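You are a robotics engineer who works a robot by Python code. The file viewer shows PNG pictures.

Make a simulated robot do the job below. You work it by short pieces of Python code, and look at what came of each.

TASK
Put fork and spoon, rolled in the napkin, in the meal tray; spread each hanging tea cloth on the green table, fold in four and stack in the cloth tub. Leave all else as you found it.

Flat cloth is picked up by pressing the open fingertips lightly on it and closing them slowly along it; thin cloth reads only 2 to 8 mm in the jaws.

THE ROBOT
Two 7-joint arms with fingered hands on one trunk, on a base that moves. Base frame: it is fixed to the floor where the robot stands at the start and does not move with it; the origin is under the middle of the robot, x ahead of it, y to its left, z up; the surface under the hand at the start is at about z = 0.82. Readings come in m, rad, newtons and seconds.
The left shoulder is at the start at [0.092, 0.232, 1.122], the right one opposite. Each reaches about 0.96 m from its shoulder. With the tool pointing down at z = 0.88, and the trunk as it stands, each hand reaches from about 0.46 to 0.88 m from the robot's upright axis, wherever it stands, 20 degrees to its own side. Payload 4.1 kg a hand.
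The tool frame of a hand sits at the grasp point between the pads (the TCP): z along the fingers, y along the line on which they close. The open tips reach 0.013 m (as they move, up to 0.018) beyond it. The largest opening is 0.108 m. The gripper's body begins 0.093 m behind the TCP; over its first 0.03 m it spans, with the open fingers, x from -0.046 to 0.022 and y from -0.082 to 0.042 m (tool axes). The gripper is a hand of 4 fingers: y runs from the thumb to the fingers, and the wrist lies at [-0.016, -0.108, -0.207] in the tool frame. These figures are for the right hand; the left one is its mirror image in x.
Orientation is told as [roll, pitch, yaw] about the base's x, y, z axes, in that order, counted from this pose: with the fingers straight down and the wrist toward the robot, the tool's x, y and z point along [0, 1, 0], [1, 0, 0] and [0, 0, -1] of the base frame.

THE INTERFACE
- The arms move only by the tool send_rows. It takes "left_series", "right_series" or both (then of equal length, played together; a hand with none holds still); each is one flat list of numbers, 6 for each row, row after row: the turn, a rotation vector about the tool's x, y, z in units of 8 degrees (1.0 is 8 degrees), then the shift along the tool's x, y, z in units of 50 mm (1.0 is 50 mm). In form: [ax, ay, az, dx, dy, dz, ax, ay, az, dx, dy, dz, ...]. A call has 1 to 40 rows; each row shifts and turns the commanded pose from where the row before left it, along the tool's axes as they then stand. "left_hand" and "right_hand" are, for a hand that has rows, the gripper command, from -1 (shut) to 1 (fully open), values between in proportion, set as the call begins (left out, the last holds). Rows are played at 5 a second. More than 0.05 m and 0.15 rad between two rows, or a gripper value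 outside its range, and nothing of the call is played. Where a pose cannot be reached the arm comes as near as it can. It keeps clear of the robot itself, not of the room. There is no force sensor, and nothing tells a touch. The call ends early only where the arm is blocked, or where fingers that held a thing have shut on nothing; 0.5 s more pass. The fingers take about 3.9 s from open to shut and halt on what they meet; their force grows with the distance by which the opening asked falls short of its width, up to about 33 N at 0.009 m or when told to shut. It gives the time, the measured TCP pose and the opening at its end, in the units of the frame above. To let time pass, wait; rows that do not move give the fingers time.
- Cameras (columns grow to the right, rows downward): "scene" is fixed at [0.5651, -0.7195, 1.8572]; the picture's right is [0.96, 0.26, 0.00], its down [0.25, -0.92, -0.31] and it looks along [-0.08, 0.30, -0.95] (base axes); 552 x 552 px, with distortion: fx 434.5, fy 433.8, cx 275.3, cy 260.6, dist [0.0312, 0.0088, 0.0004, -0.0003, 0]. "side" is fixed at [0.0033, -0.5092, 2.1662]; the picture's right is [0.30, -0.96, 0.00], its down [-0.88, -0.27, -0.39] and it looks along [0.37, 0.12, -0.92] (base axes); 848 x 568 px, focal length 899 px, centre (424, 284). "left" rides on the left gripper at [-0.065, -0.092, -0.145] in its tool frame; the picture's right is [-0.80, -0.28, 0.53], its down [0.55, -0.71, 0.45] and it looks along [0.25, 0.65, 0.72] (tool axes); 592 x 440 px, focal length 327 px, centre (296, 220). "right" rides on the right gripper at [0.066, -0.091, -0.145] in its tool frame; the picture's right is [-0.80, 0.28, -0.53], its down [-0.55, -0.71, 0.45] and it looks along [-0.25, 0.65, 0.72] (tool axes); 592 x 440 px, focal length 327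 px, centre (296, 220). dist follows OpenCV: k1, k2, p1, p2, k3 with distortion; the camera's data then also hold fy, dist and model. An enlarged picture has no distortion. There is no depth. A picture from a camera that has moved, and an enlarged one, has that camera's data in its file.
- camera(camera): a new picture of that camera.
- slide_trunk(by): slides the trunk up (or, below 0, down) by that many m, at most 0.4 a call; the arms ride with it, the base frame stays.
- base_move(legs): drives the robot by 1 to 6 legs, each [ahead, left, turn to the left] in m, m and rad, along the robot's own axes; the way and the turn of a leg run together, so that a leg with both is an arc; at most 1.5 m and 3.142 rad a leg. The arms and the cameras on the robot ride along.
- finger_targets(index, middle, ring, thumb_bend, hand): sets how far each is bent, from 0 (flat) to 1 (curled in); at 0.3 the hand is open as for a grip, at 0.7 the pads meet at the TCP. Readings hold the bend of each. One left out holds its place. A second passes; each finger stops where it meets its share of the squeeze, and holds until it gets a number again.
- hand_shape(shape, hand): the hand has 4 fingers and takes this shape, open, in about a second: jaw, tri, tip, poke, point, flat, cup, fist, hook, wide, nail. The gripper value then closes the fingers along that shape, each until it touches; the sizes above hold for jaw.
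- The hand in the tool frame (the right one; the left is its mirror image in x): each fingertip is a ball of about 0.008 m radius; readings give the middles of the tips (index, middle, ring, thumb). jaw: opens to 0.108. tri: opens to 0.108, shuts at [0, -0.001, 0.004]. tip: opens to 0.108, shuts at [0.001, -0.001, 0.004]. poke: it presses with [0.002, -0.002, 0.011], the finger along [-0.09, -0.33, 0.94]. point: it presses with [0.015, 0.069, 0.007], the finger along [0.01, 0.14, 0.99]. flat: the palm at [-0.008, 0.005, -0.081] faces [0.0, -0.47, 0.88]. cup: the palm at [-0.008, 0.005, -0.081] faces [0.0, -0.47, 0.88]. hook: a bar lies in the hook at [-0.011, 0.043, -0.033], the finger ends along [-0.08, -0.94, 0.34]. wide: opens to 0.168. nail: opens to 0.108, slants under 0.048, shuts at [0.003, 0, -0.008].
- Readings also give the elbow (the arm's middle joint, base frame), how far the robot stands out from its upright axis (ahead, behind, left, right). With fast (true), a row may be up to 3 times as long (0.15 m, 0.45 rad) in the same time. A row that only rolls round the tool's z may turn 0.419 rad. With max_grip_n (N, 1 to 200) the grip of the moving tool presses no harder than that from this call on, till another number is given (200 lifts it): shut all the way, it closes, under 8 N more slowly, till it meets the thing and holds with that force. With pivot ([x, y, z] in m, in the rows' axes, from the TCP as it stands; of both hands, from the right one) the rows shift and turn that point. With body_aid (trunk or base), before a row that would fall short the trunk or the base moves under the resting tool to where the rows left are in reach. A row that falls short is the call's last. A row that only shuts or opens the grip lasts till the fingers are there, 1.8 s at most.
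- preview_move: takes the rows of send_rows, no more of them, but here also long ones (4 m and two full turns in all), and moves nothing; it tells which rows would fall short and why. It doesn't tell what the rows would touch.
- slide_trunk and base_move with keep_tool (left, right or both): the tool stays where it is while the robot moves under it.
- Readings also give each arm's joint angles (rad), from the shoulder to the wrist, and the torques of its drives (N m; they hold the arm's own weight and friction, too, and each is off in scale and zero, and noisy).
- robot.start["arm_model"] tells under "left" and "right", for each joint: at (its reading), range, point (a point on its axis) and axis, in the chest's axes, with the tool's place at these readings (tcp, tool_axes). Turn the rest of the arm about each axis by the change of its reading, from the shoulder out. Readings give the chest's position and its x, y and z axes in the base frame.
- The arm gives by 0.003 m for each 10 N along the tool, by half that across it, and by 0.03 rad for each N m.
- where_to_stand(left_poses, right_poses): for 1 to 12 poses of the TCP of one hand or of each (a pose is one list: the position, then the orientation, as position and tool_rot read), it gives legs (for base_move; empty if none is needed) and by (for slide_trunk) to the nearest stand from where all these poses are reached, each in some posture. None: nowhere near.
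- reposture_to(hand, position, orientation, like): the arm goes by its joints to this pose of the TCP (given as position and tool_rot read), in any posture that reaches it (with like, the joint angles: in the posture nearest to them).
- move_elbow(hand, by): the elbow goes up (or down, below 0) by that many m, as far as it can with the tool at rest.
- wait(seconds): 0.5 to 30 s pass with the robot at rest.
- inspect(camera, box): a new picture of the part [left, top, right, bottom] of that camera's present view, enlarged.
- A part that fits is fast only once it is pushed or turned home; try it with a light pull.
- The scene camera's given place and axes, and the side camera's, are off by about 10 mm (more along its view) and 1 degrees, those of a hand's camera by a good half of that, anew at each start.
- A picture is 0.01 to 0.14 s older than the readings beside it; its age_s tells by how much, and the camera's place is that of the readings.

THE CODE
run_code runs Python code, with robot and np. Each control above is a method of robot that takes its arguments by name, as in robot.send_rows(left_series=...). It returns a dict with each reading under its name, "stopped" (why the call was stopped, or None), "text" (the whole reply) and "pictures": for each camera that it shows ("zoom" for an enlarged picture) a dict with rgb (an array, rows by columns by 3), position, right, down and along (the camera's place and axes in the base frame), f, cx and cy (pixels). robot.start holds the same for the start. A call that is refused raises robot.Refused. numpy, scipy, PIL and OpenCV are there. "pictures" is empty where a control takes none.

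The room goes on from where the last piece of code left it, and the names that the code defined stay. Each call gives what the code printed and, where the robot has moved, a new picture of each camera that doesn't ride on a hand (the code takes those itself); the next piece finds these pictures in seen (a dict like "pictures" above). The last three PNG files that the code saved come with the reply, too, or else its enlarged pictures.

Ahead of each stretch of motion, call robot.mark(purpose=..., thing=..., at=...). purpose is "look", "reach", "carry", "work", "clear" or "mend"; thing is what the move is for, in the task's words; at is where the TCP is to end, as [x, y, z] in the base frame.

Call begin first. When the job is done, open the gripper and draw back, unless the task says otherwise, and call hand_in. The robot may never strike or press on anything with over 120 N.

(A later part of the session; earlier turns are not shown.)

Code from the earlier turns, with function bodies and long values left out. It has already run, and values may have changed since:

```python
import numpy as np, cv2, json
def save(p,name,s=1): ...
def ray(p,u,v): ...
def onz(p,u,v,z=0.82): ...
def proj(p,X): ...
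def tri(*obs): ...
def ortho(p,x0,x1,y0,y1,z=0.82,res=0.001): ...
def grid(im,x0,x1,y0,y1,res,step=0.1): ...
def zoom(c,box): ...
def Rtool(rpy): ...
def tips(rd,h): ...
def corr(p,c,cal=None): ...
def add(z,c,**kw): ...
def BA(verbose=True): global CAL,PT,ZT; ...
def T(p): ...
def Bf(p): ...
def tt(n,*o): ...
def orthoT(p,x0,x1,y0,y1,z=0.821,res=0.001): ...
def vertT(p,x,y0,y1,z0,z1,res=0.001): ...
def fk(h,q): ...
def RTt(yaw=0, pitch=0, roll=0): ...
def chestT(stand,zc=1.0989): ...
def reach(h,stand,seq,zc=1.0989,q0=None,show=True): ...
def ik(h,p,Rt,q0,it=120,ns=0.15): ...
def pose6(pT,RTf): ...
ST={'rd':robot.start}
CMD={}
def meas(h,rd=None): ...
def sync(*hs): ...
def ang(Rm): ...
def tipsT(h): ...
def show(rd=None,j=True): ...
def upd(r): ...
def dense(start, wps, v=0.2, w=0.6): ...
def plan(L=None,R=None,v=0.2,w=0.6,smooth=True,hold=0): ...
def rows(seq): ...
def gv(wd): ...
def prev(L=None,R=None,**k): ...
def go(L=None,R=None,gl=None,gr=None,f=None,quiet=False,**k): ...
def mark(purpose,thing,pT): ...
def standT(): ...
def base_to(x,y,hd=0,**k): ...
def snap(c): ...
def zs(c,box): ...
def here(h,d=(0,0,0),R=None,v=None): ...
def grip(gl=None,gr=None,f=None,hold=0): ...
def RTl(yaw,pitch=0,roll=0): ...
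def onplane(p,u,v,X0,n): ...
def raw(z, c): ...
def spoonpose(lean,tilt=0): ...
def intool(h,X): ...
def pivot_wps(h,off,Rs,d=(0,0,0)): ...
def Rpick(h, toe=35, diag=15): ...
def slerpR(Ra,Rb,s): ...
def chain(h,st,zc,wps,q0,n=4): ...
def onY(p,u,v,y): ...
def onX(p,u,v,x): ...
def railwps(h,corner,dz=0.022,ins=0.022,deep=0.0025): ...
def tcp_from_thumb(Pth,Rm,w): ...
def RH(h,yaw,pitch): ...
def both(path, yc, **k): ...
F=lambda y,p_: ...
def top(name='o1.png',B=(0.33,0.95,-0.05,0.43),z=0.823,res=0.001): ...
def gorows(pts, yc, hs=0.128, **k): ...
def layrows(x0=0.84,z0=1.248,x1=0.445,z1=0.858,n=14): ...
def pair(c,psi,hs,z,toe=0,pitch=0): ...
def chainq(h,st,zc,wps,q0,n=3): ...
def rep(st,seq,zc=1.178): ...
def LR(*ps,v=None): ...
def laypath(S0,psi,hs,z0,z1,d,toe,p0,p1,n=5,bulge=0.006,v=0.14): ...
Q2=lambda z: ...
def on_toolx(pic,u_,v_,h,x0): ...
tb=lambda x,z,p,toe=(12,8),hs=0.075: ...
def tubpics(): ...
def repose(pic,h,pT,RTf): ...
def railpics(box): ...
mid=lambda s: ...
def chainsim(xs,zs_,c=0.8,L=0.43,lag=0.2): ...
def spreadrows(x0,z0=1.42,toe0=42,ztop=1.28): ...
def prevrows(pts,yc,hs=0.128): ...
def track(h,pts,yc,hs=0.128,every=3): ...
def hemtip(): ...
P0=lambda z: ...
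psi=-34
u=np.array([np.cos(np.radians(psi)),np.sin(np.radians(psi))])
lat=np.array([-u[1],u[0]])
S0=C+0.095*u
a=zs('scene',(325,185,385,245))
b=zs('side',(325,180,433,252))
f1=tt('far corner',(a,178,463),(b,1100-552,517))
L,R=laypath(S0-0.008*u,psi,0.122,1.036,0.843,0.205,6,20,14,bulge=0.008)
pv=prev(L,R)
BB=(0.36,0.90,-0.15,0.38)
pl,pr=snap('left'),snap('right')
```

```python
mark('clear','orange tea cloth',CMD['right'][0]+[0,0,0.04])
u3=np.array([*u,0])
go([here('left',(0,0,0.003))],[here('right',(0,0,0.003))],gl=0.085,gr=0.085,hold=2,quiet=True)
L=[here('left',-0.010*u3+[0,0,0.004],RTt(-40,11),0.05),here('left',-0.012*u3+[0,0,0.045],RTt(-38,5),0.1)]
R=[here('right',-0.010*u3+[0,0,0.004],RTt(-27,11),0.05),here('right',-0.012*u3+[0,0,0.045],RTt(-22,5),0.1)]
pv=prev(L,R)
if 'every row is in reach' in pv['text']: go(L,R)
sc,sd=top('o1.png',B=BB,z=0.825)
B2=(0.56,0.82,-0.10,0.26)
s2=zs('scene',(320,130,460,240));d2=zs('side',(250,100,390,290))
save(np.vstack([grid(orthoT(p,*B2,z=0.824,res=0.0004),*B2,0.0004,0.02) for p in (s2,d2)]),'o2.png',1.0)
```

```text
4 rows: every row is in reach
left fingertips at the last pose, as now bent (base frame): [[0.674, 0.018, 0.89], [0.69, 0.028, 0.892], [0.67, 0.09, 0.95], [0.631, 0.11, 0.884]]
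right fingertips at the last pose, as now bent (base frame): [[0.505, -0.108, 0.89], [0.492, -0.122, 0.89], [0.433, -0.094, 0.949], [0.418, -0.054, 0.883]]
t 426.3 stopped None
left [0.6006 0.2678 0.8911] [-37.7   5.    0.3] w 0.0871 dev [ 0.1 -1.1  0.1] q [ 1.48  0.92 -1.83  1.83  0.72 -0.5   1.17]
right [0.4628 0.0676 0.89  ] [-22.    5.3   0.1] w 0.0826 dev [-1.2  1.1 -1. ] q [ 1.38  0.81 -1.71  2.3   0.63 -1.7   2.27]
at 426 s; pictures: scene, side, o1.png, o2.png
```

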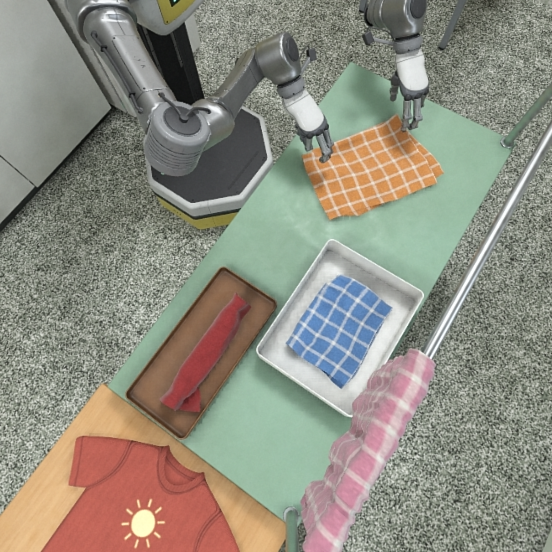

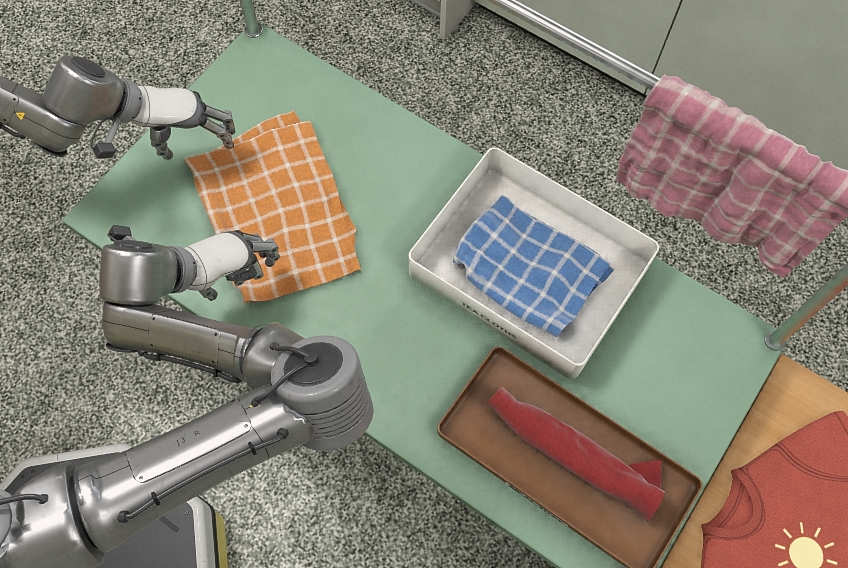

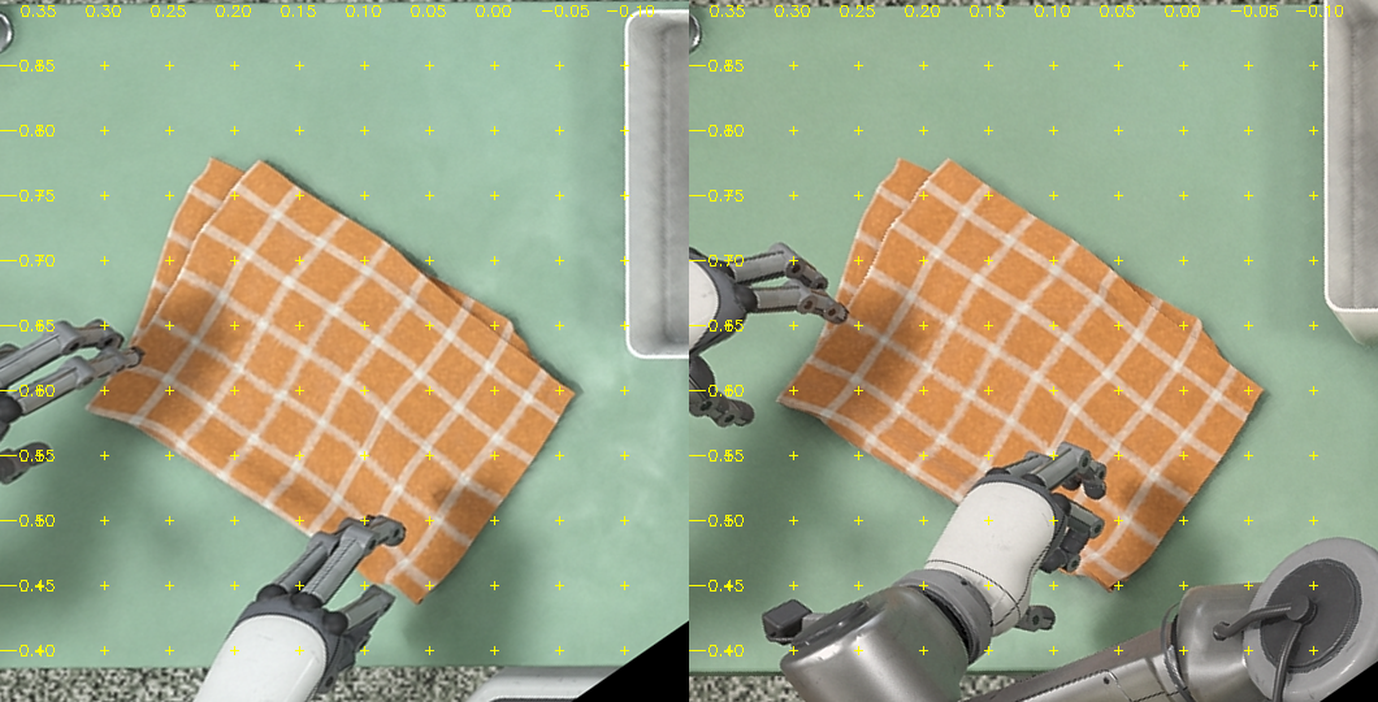

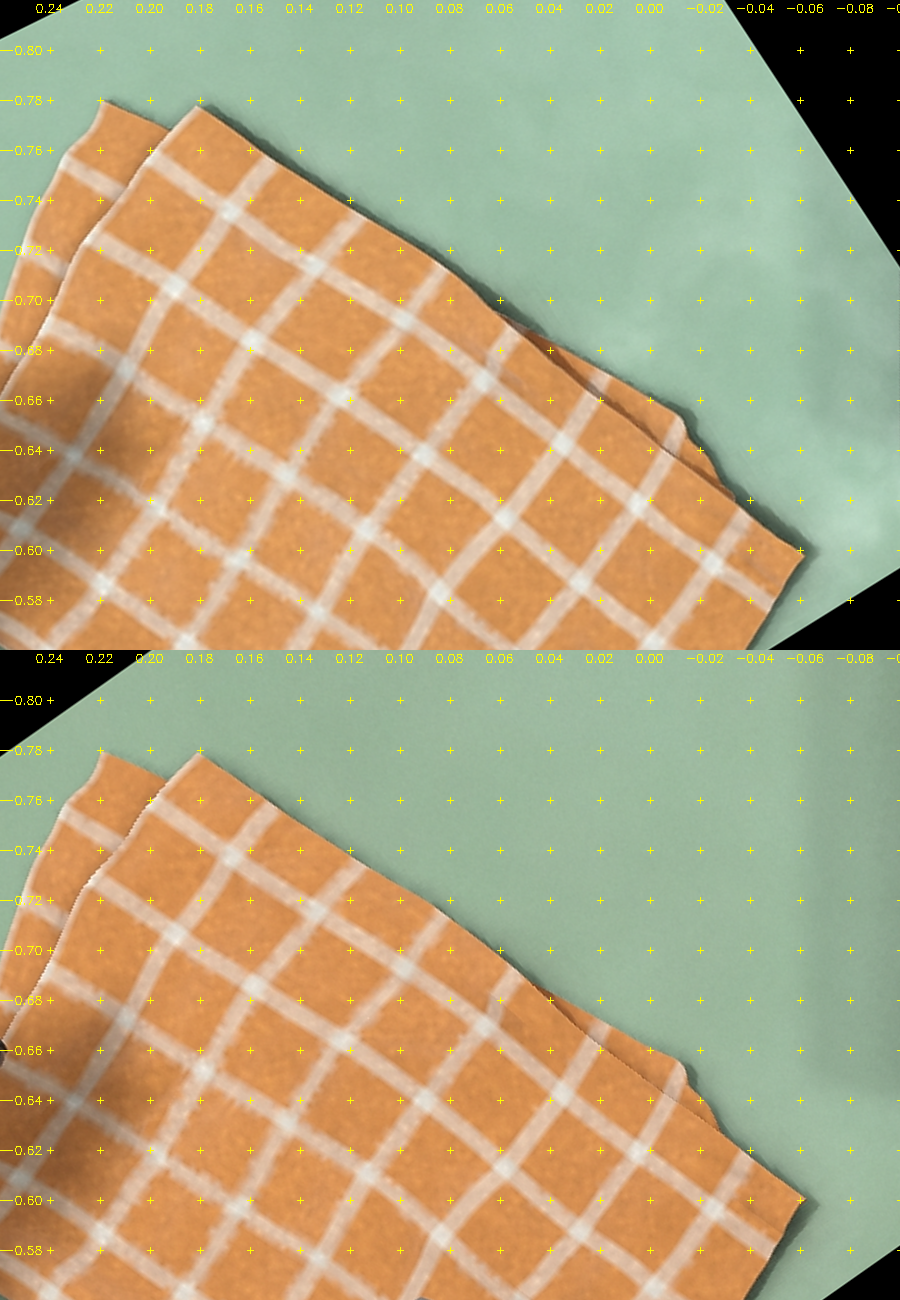

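```python
def ftip(h,P,Rm):
    off=np.mean(np.array(ST['rd'][h+'_fingertips'])[:2],0);return (np.array(P)-Rm@off,Rm)
sync()
RLa,RRa=RTt(-36,-8),RTt(-35,-8)
PL=np.array([0.763,0.170]);PR=np.array([0.652,-0.0035])
L=[ftip('left',(0.73,0.195,0.875),RTt(-37,-3))+(0.15,),ftip('left',(*PL,0.855),RLa)+(0.1,),ftip('left',(*PL,0.840),RLa)+(0.04,)]
R=[ftip('right',(0.61,0.015,0.875),RTt(-30,-3))+(0.15,),ftip('right',(*PR,0.855),RRa)+(0.1,),ftip('right',(*PR,0.840),RRa)+(0.04,)]
mark('mend','orange tea cloth',R[-1][0])
pv=prev(L+[ftip('left',(*(PL+[0.015,0.035]),0.828),RLa)],R+[ftip('right',(*PR,0.828),RRa)])
if 'every row is in reach' in pv['text']:
    go(L,R);print(tipsT('left'),tipsT('right'))
    zl=zs('left',(230,150,390,270));zr=zs('right',(205,150,365,270))
    def dots(pic,h,z):
        im=pic['rgb'].copy()
        for t_ in tipsT(h)[:2]:
            x,y=proj(pic,Bf([t_[0],t_[1],z]))[0];cv2.circle(im,(int(x),int(y)),4,(255,0,0),-1)
        return im
    import cv2
    save(np.hstack([dots(zl,'left',0.824),dots(zr,'right',0.823)]),'o1.png',1.3)
```

```text
9 rows: every row is in reach
left fingertips at the last pose, as now bent (base frame): [[0.795, -0.057, 0.828], [0.81, -0.046, 0.829], [0.798, 0.004, 0.9], [0.75, 0.034, 0.844]]
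right fingertips at the last pose, as now bent (base frame): [[0.625, -0.204, 0.827], [0.61, -0.215, 0.827], [0.567, -0.187, 0.899], [0.554, -0.133, 0.843]]
t 428.4 stopped None
left [0.7243 0.1977 0.8513] [-36.1  -7.9  -0.2] w 0.0871 dev [ 0.8 -1.2 -0.2] q [ 1.57  0.36 -1.83  0.92  1.83 -0.64  0.22]
right [0.6125 0.0239 0.8498] [-35.3  -8.5  -0.1] w 0.0826 dev [ 0.3 -1.1 -1.2] q [ 1.36  0.75 -1.59  1.68  0.98 -1.36  1.97]
[[0.7585 0.1609 0.8397]
 [0.7691 0.1765 0.8401]
 [0.7415 0.2188 0.9123]
 [0.687  0.2322 0.8545]] [[ 0.6576  0.0029  0.8383]
 [ 0.6466 -0.0124  0.8384]
 [ 0.5986  0.0012  0.9107]
 [ 0.5682  0.0484  0.8552]]
at 428 s; pictures: scene, side, o1.png
```

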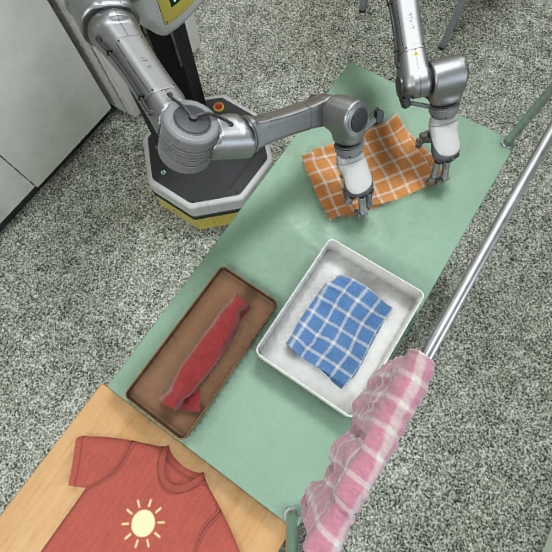

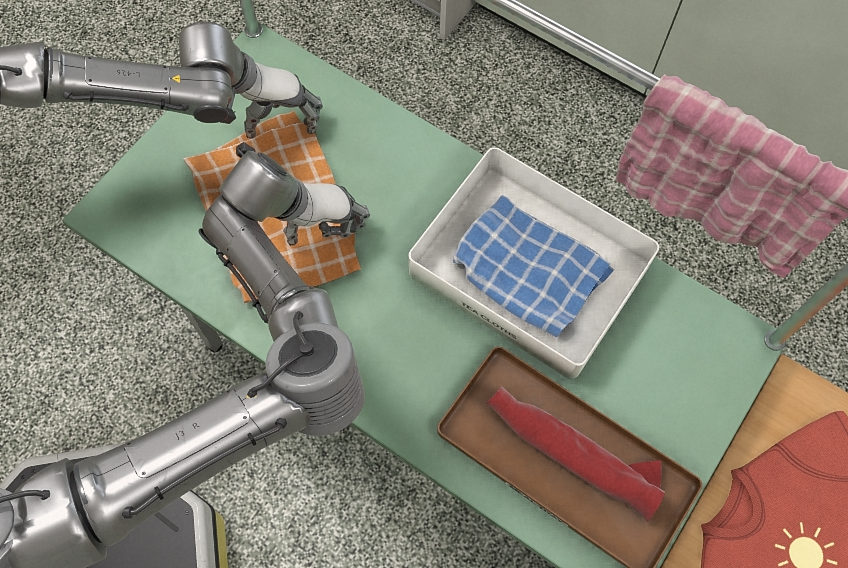

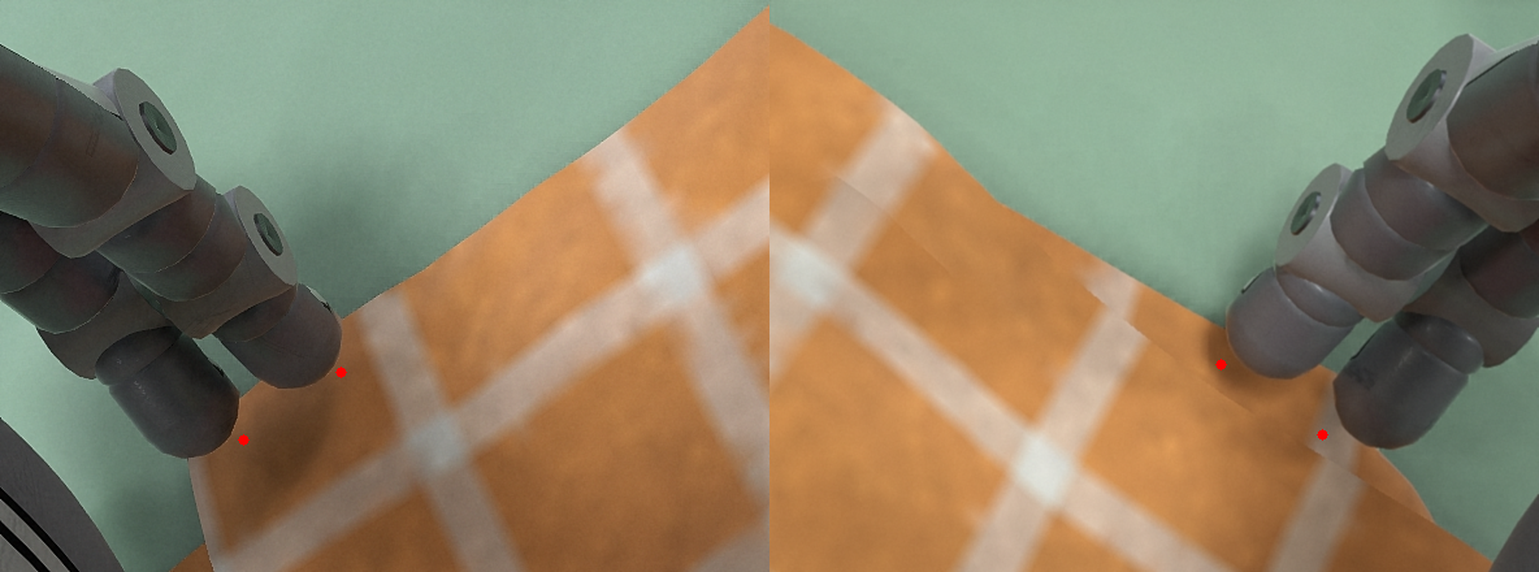

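```python
PR2=PR+0.002*u
L=[ftip('left',(*PL,0.828),RLa)+(0.03,)];R=[ftip('right',(*PR2,0.828),RRa)+(0.03,)]
go(L,R);print(tipsT('left')[:2],tipsT('right')[:2])
go([here('left',(0.012,0.034,0))],[here('right',(-0.002,-0.003,0))],v=0.035)
print(tipsT('left')[:2],tipsT('right')[:2])
sc,sd=top('o1.png',B=BB,z=0.825)
pl,pr=snap('left'),snap('right');save(np.hstack([pl['rgb'],pr['rgb']]),'o2.png',1.3)
```

```text
t 429.5 stopped None
left [0.7247 0.1975 0.8406] [-36.1  -7.7  -0.2] w 0.0869 dev [ 1.2 -1.5  1.1] q [ 1.55  0.35 -1.82  0.89  1.82 -0.64  0.21]
right [0.6136 0.0233 0.8407] [-35.3  -8.   -0.1] w 0.0821 dev [-0.1 -0.6  1.7] q [ 1.35  0.74 -1.6   1.66  0.96 -1.35  1.97]
[[0.7589 0.1606 0.8291]
 [0.7695 0.1762 0.8295]] [[ 0.6589  0.0022  0.8296]
 [ 0.6478 -0.0131  0.8297]]
t 431.3 stopped None
left [0.7368 0.2311 0.8405] [-36.2  -7.5  -0.3] w 0.0859 dev [ 1.3 -1.9  1. ] q [ 1.51  0.38 -1.76  0.83  1.84 -0.67  0.09]
right [0.6125 0.0205 0.8412] [-35.1  -7.8   0. ] w 0.0823 dev [ 0.7 -0.5  2.2] q [ 1.34  0.75 -1.6   1.67  0.95 -1.35  1.98]
[[0.7702 0.1952 0.83  ]
 [0.7816 0.2097 0.8296]] [[ 0.6578 -0.0005  0.8303]
 [ 0.6466 -0.0151  0.8304]]
at 431 s; pictures: scene, side, o1.png, o2.png
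```

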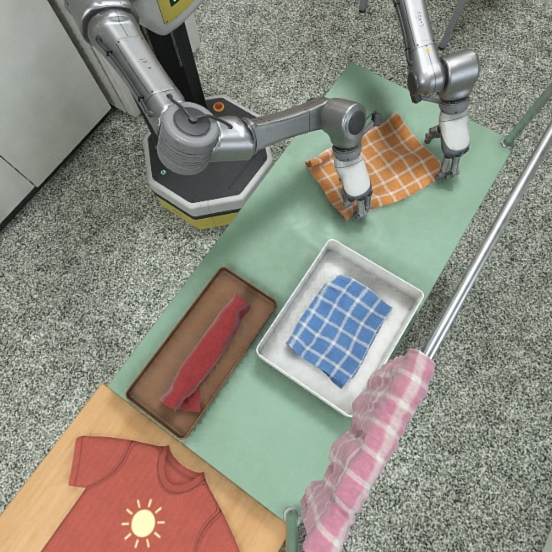

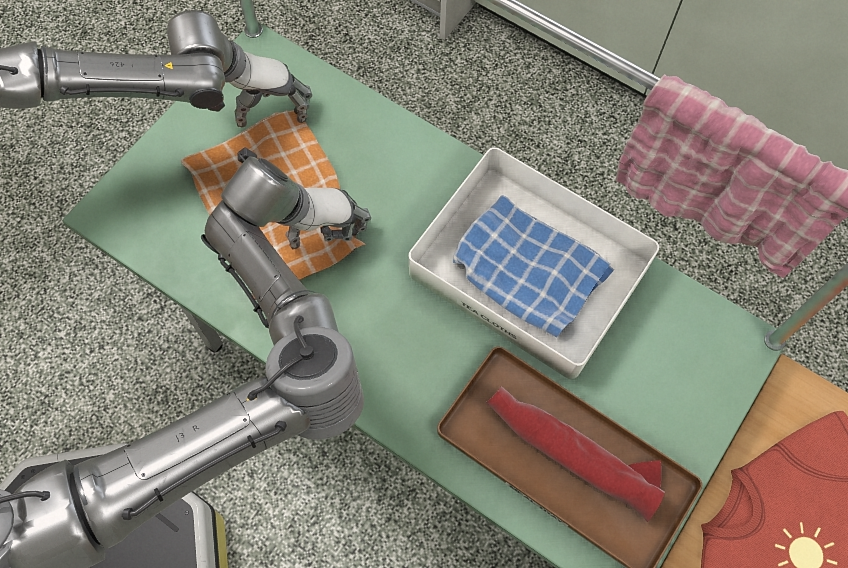

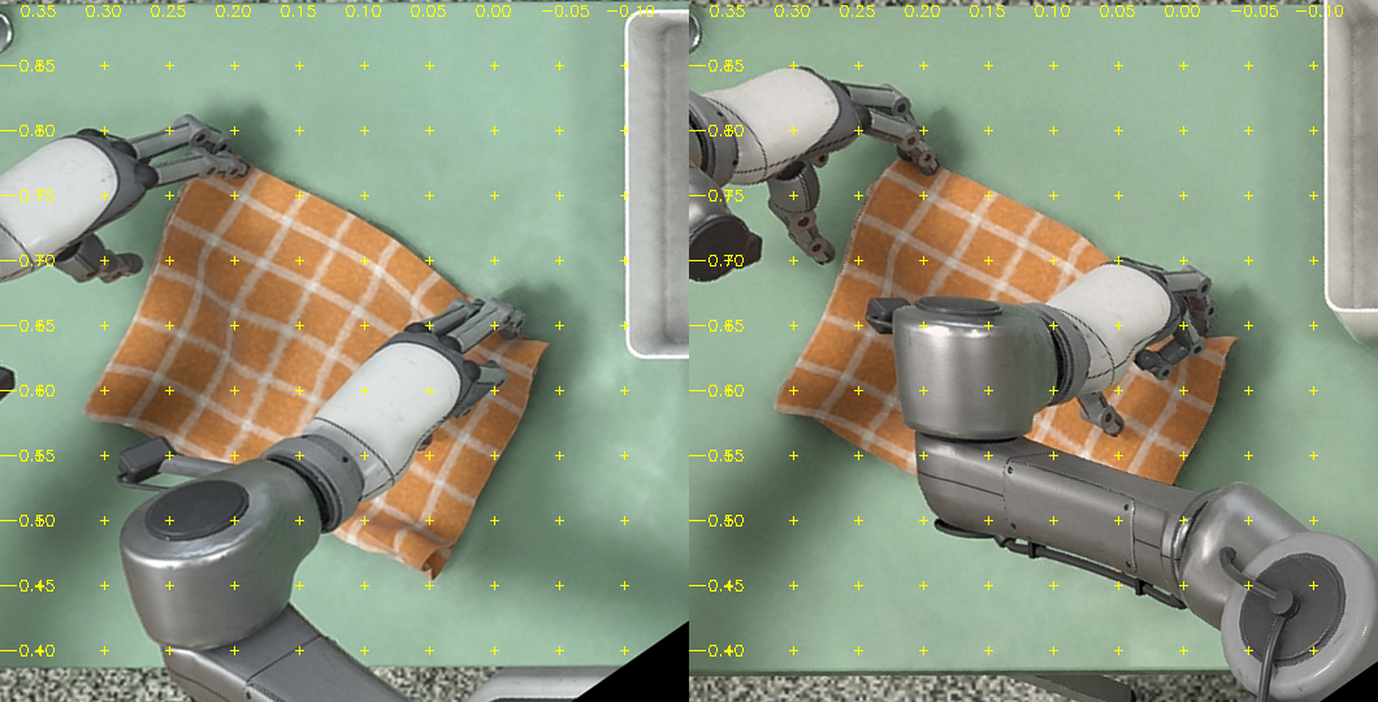

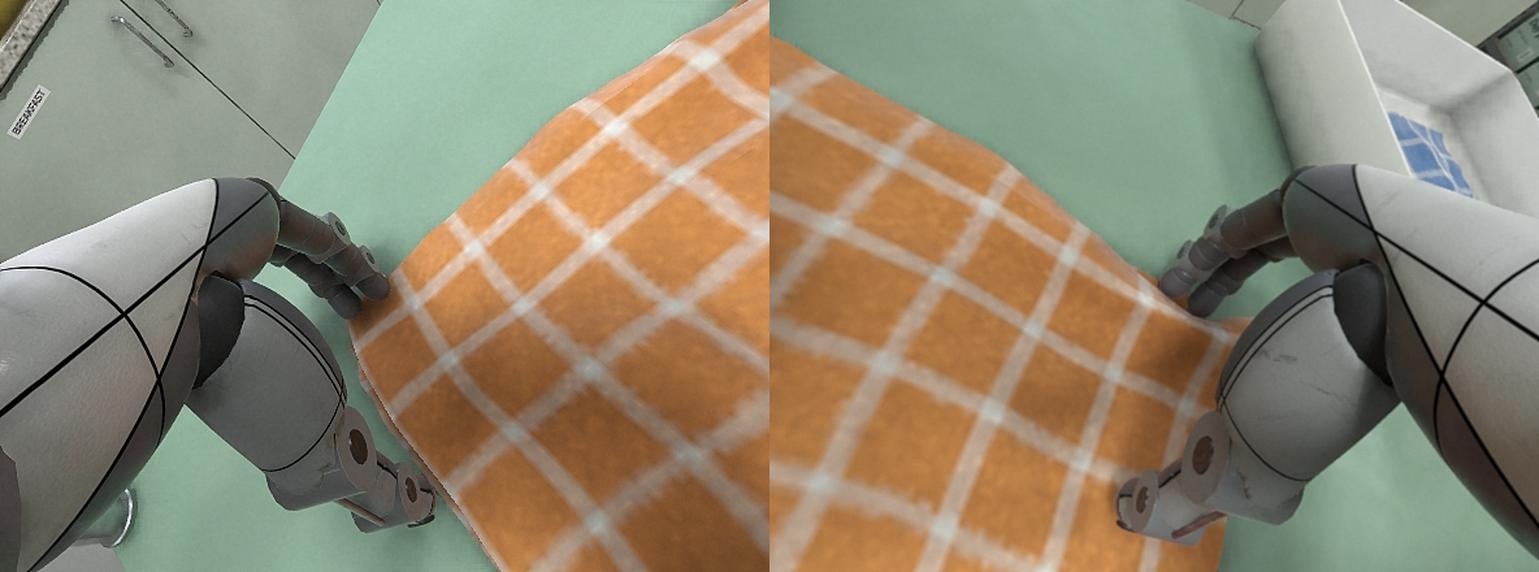

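```python
mark('clear','orange tea cloth',CMD['right'][0]+[0,0,0.04])
go([here('left',(0,0,0.012),None,0.04),here('left',(-0.02,0,0.045),RTt(-25,-3),0.1)],[here('right',0.003*u3+[0,0,0.012],None,0.04),here('right',0.004*u3+[0,0,0.045],RTt(-22,-3),0.1)])
sc,sd=top('o1.png',B=BB,z=0.826)
pl,pr=snap('left'),snap('right');save(np.hstack([pl['rgb'],pr['rgb']]),'o2.png',1.3)
```

```text
t 433.3 stopped None
left [0.7151 0.2324 0.885 ] [-25.2  -3.1  -0.1] w 0.0862 dev [-0.4 -0.5  0.5] q [ 1.74  0.52 -2.13  1.28  1.55 -0.4   0.87]
right [0.6147 0.0174 0.8836] [-22.   -3.   -0.1] w 0.0823 dev [-0.4 -1.3 -0.4] q [ 1.4   0.84 -1.62  1.79  0.86 -1.28  1.84]
at 433 s; pictures: scene, side, o1.png, o2.png
```

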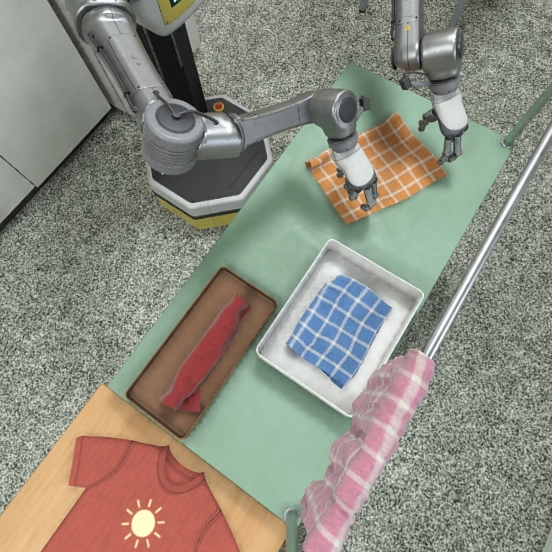

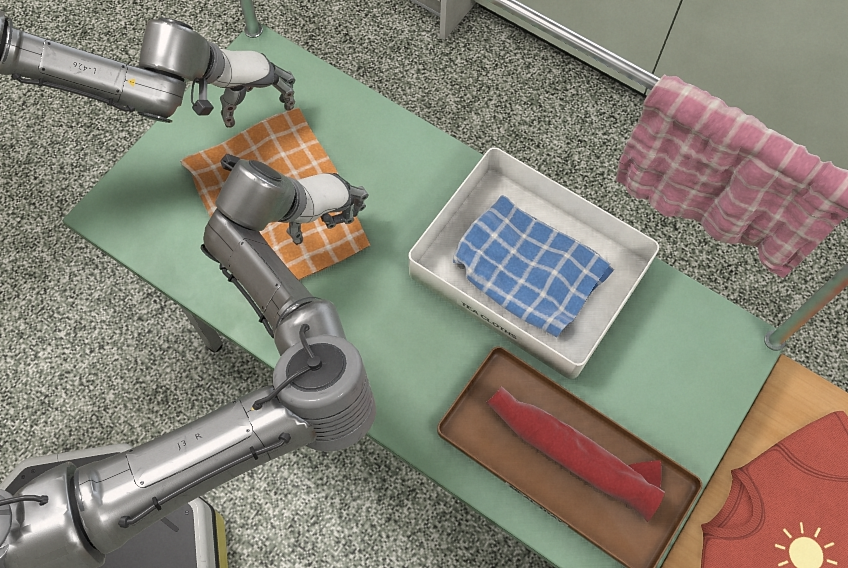

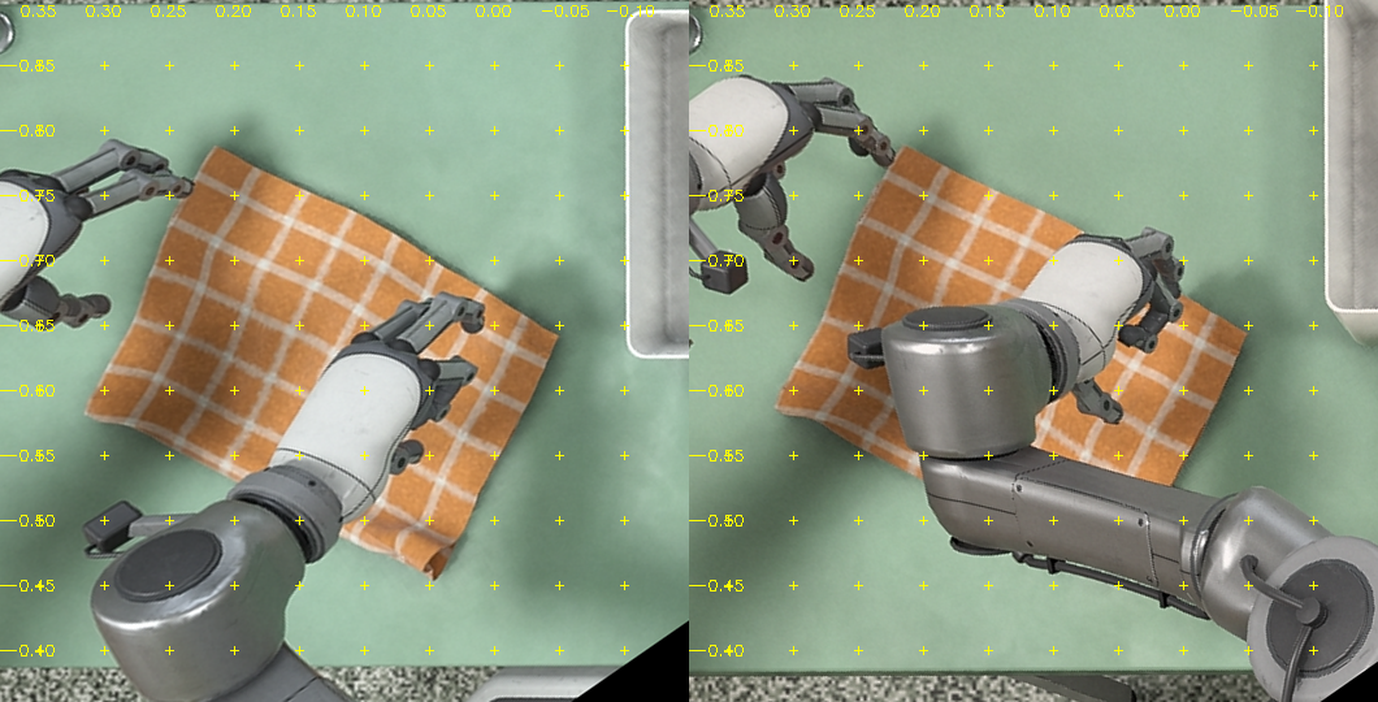

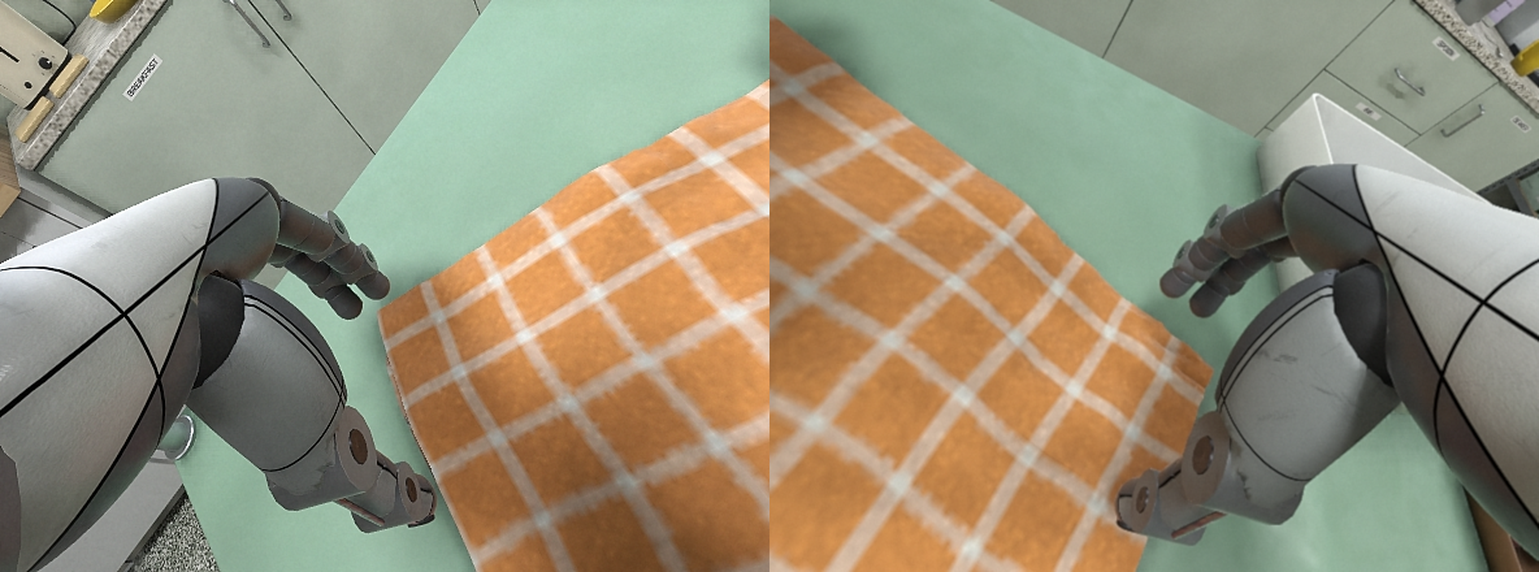

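```python
sync()
C2=np.array([0.616,0.133]);ps2=63.3;toe2=(5,3);hs2=0.082
Q2=lambda z:pair(C2,ps2,hs2,z,toe2,0.5)
mid_=((np.array([0.61,0.235,0.895]),RTt(17,0)),(np.array([0.655,0.035,0.895]),RTt(22,0)))
L,R=LR(mid_,Q2(0.878),Q2(0.858),v=[0.2,0.2,0.08])
up=LR(Q2(0.833),pair(C2,ps2-3,hs2,0.935,toe2,0.5),pair(C2+[0.025,0.015],38,hs2,1.01,toe2,6),pair((0.66,0.17),15,hs2,1.05,toe2,14),pair((0.66,0.185),0,hs2,1.065,toe2,18))
pv=prev(L+up[0],R+up[1])
q=chain('left',standT(),1.18,[CMD['left']]+[l[:2] for l in L+up[0]],ST['rd']['left_joint angles'])
if 'every row is in reach' in pv['text']:
    mark('reach','orange tea cloth',Q2(0.833)[1][0])
    go(L,R);print(tipsT('left'),tipsT('right'))
    pl,pr=snap('left'),snap('right');save(np.hstack([pl['rgb'],pr['rgb']]),'o2.png',1.3)
```

```text
27 rows: every row is in reach
left fingertips at the last pose, as now bent (base frame): [[0.752, 0.017, 1.076], [0.76, 0.035, 1.075], [0.699, 0.081, 1.119], [0.67, 0.07, 1.045]]
right fingertips at the last pose, as now bent (base frame): [[0.709, -0.115, 1.076], [0.704, -0.133, 1.076], [0.627, -0.129, 1.119], [0.612, -0.103, 1.047]]
   left [0.7151 0.2324 0.885 ] err 0.000 [ 1.46  0.55 -1.59  1.2   1.28 -0.74  0.7 ] elb [0.37 0.49 1.18] wr [0.63 0.29 1.1 ]
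   left [0.61  0.235 0.895] err 0.000 [ 1.21  0.57 -1.29  1.69  0.67 -1.55  1.67] elb [0.35 0.52 1.1 ] wr [0.5  0.22 1.1 ]
   left [0.5427 0.1698 0.878 ] err 0.000 [ 1.43  0.32 -1.51  1.57  1.09 -1.88  2.55] elb [0.37 0.41 1.14] wr [0.47 0.08 1.08]
   left [0.5427 0.1698 0.858 ] err 0.000 [ 1.51  0.32 -1.65  1.56  1.18 -1.75  2.61] elb [0.37 0.4  1.17] wr [0.47 0.08 1.06]
   left [0.5427 0.1698 0.833 ] err 0.000 [ 1.43  0.29 -1.62  1.52  1.1  -1.77  2.59] elb [0.37 0.4  1.14] wr [0.47 0.08 1.04]
   left [0.5448 0.1736 0.935 ] err 0.000 [ 1.69  0.4  -1.68  1.66  1.33 -1.71  2.57] elb [0.37 0.4  1.25] wr [0.47 0.09 1.14]
   left [0.5905 0.2126 1.01  ] err 0.000 [ 1.69  0.59 -1.61  1.78  1.06 -1.65  2.15] elb [0.36 0.48 1.27] wr [0.47 0.16 1.2 ]
   left [0.6388 0.2492 1.05  ] err 0.000 [ 1.47  0.74 -1.37  1.83  0.69 -1.48  1.65] elb [0.35 0.55 1.21] wr [0.48 0.24 1.22]
   left [0.66  0.267 1.065] err 0.000 [ 1.31  0.8  -1.17  1.83  0.59 -1.28  1.32] elb [0.33 0.59 1.17] wr [0.5  0.3  1.23]
t 437.5 stopped None
left [0.544  0.1702 0.8569] [58.6  0.5 -0.2] w 0.0862 dev [ 1.2  0.4 -1.1] q [ 1.76  0.29 -1.95  1.62  1.43 -1.47  2.72]
right [0.6901 0.0969 0.8578] [66.1  0.4  0.3] w 0.0823 dev [ 0.8  0.7 -0.2] q [ 1.37  0.6  -1.39  1.09  1.91 -0.79 -0.58]
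[[0.5786 0.2078 0.8538]
 [0.5624 0.2179 0.8522]
 [0.5169 0.178  0.9174]
 [0.5127 0.1303 0.8527]] [[0.7023 0.1464 0.8541]
 [0.7193 0.1395 0.854 ]
 [0.7117 0.079  0.918 ]
 [0.6748 0.0485 0.8553]]
at 438 s; pictures: scene, side, o2.png
```

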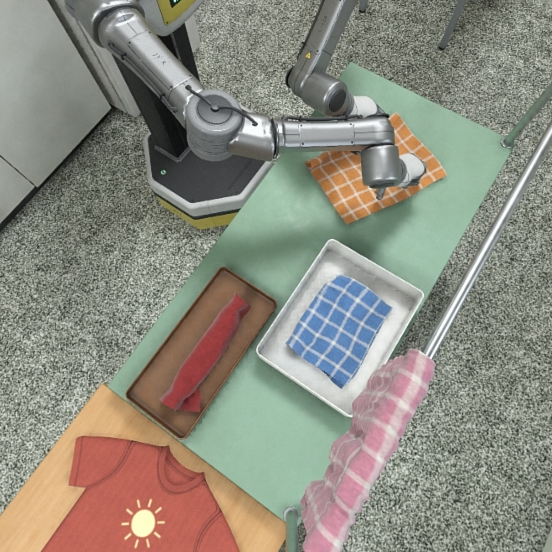

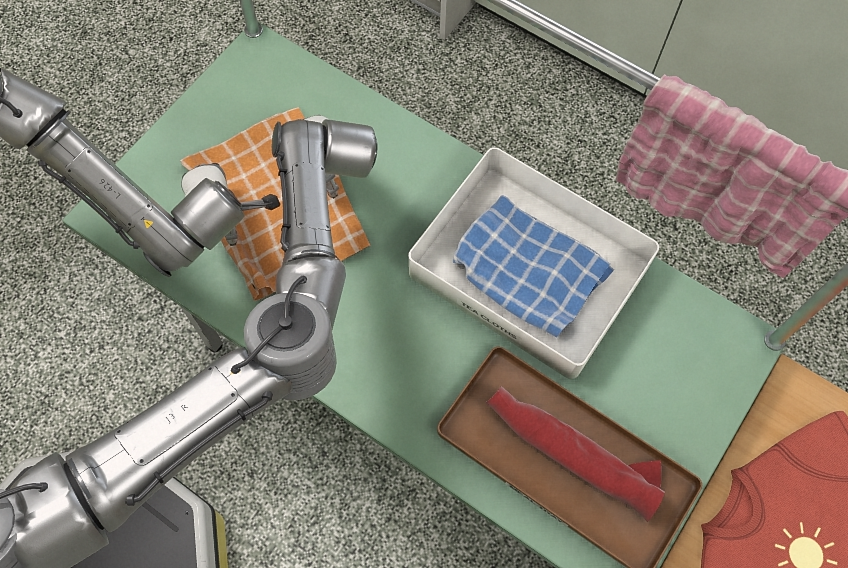

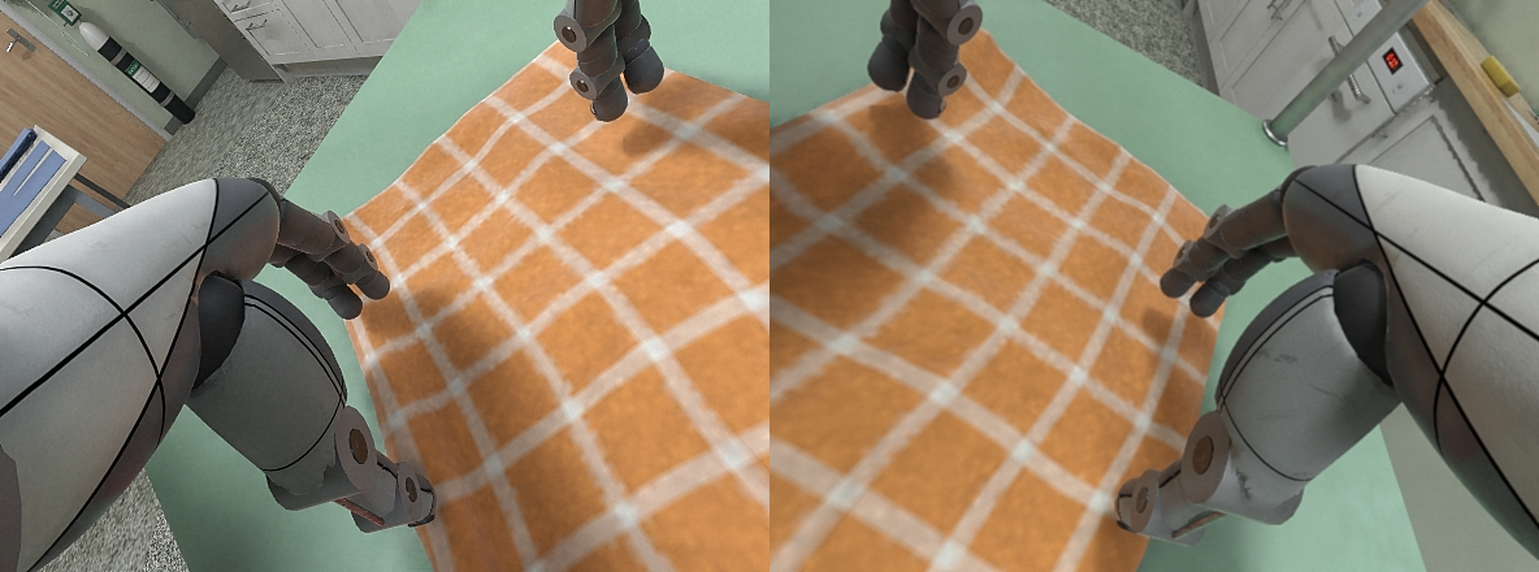

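```python
sync()
L,R=LR(Q2(0.833),v=[0.04]);go(L,R)
mark('work','orange tea cloth',Q2(0.875)[1][0])
grip(0,0,f=15,hold=2)
L,R=LR(pair(C2,ps2,hs2+0.001,0.875,toe2,0.5),v=[0.07]);go(L,R)
sc,sd=top('o1.png',B=BB,z=0.826)
pl,pr=snap('left'),snap('right');save(np.hstack([pl['rgb'],pr['rgb']]),'o2.png',1.3)
```

```text
t 438.8 stopped None
left [0.5428 0.1698 0.8343] [58.1  0.7  0. ] w 0.0857 dev [ 0.  -0.   1.3] q [ 1.72  0.26 -1.97  1.59  1.4  -1.45  2.73]
right [0.6889 0.0968 0.8338] [66.2  0.7 -0.3] w 0.0821 dev [-0.4  0.6  0.8] q [ 1.34  0.58 -1.41  1.07  1.91 -0.75 -0.61]
t 443.7 stopped None
left [0.5433 0.1698 0.8353] [58.1  0.6  0. ] w 0.0 dev [ 0.5 -0.1  2.3] q [ 1.72  0.26 -1.97  1.58  1.4  -1.45  2.72]
right [0.6891 0.0967 0.8355] [66.2  0.5 -0.3] w 0.0 dev [-0.1  0.5  2.5] q [ 1.34  0.58 -1.41  1.06  1.91 -0.76 -0.61]
t 445.2 stopped None
left [0.5424 0.1699 0.8755] [58.1  0.6  0. ] w 0.0 dev [ 0.6 -0.4  0.5] q [ 1.79  0.3  -1.94  1.64  1.45 -1.48  2.71]
right [0.6892 0.0961 0.8746] [66.1  0.6 -0.2] w 0.0 dev [-0.9  0.4 -0.4] q [ 1.4   0.63 -1.43  1.13  1.93 -0.78 -0.56]
at 445 s; pictures: scene, side, o1.png, o2.png
```

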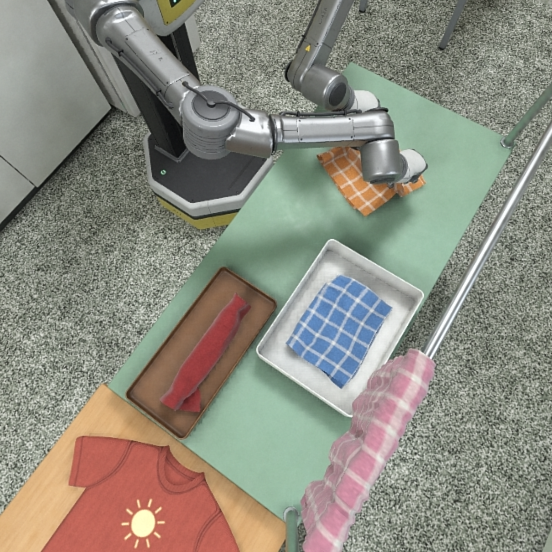

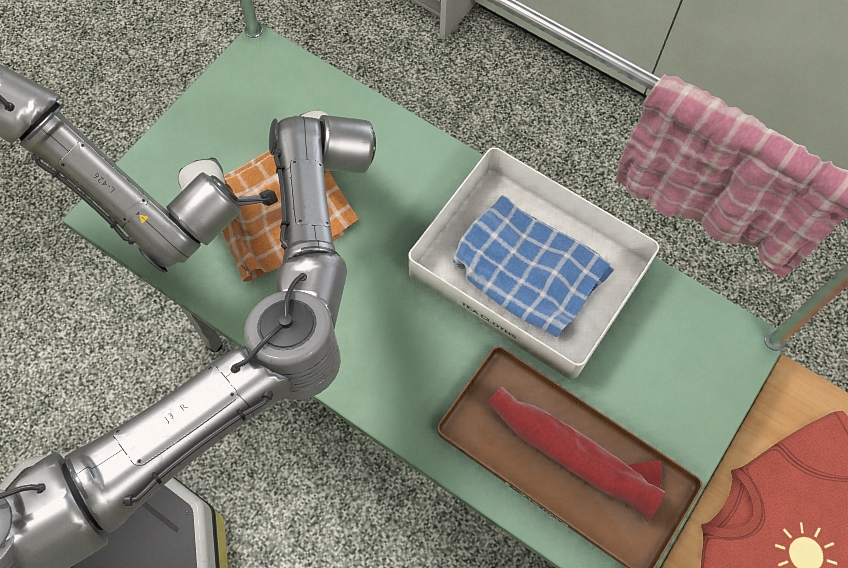

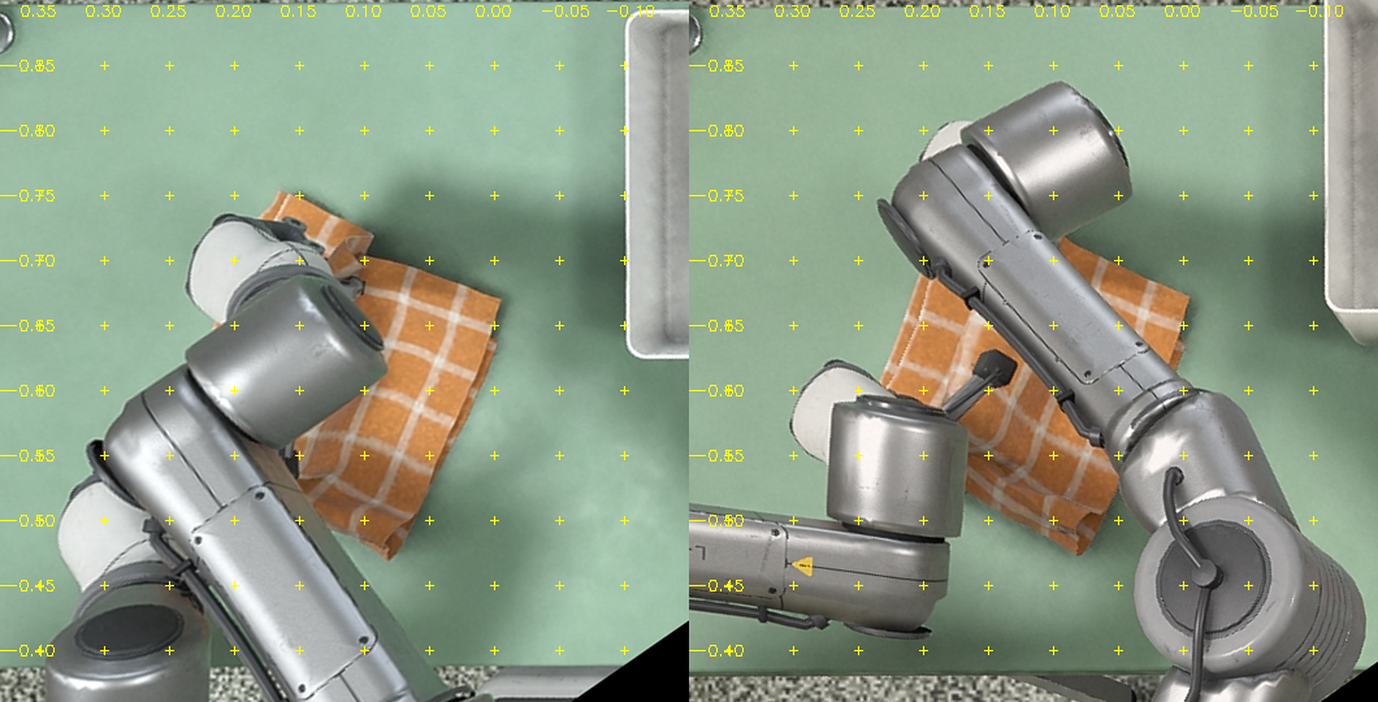

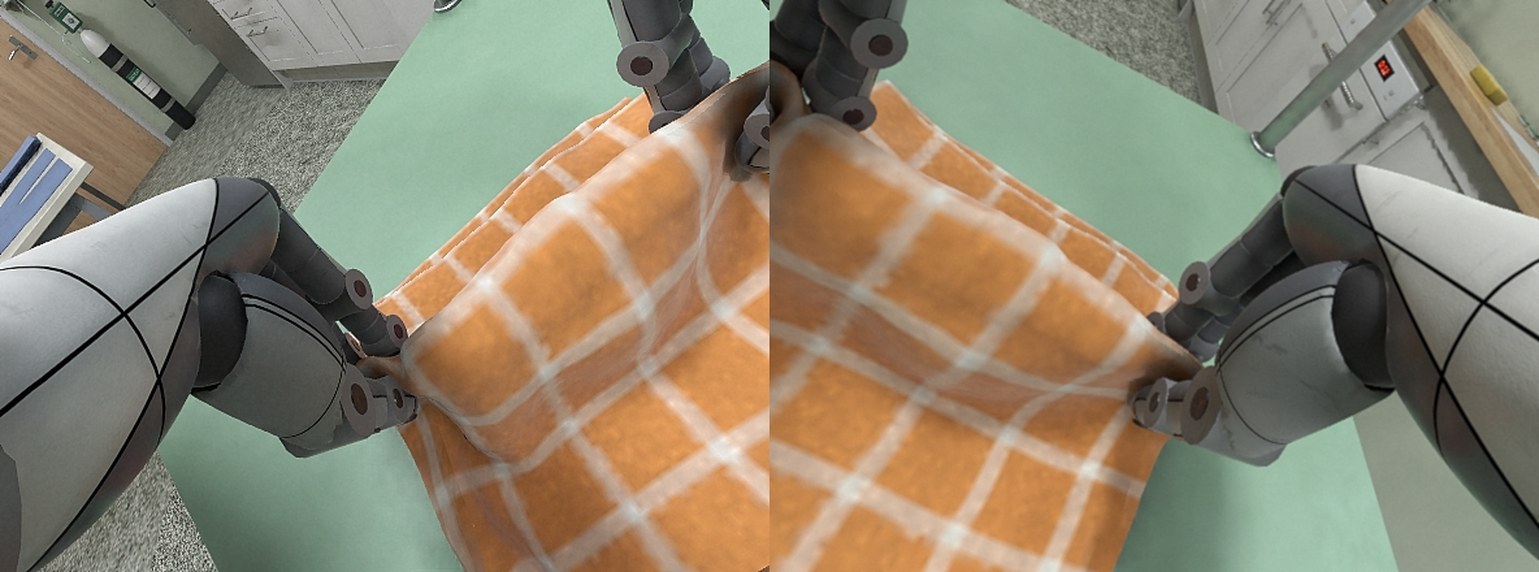

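```python
hq=0.0835
L,R=LR(pair(C2,ps2-3,hq,0.935,toe2,0.5),pair(C2+[0.02,0.012],38,hq,1.01,toe2,6),pair((0.65,0.165),15,hq,1.05,toe2,14),pair((0.655,0.183),0,hq,1.06,toe2,20),v=[0.13,0.15,0.15,0.12])
mark('carry','orange tea cloth',(0.72,-0.37,0.87))
pv=prev(L,R)
if 'every row is in reach' in pv['text'] and go(L,R):
    a=zs('scene',(340,50,490,200));b=zs('side',(140,20,380,180));save(np.hstack([a['rgb'],b['rgb'][:552]]),'o1.png')
    pl,pr=snap('left'),snap('right');save(np.hstack([pl['rgb'],pr['rgb']]),'o2.png',1.3)
```

```text
12 rows: every row is in reach
left fingertips at the last pose, as now bent (base frame): [[0.706, 0.034, 1.057], [0.713, 0.056, 1.057], [0.69, 0.081, 1.126], [0.696, 0.049, 1.052]]
right fingertips at the last pose, as now bent (base frame): [[0.657, -0.102, 1.056], [0.654, -0.12, 1.057], [0.617, -0.131, 1.125], [0.639, -0.109, 1.051]]
t 448.4 stopped None
left [0.6567 0.2657 1.06  ] [-4.9 19.5  0.3] w 0.0 dev [ 1.7 -0.8  0. ] q [ 1.9   0.89 -2.04  1.9   0.59 -0.88  1.94]
right [0.6535 0.0997 1.0597] [ 3.  20.1  0.5] w 0.0 dev [-1.5  0.2 -0.3] q [ 1.61  0.89 -1.62  1.9   0.59 -1.12  1.7 ]
at 450 s; pictures: scene, side, o1.png, o2.png
```

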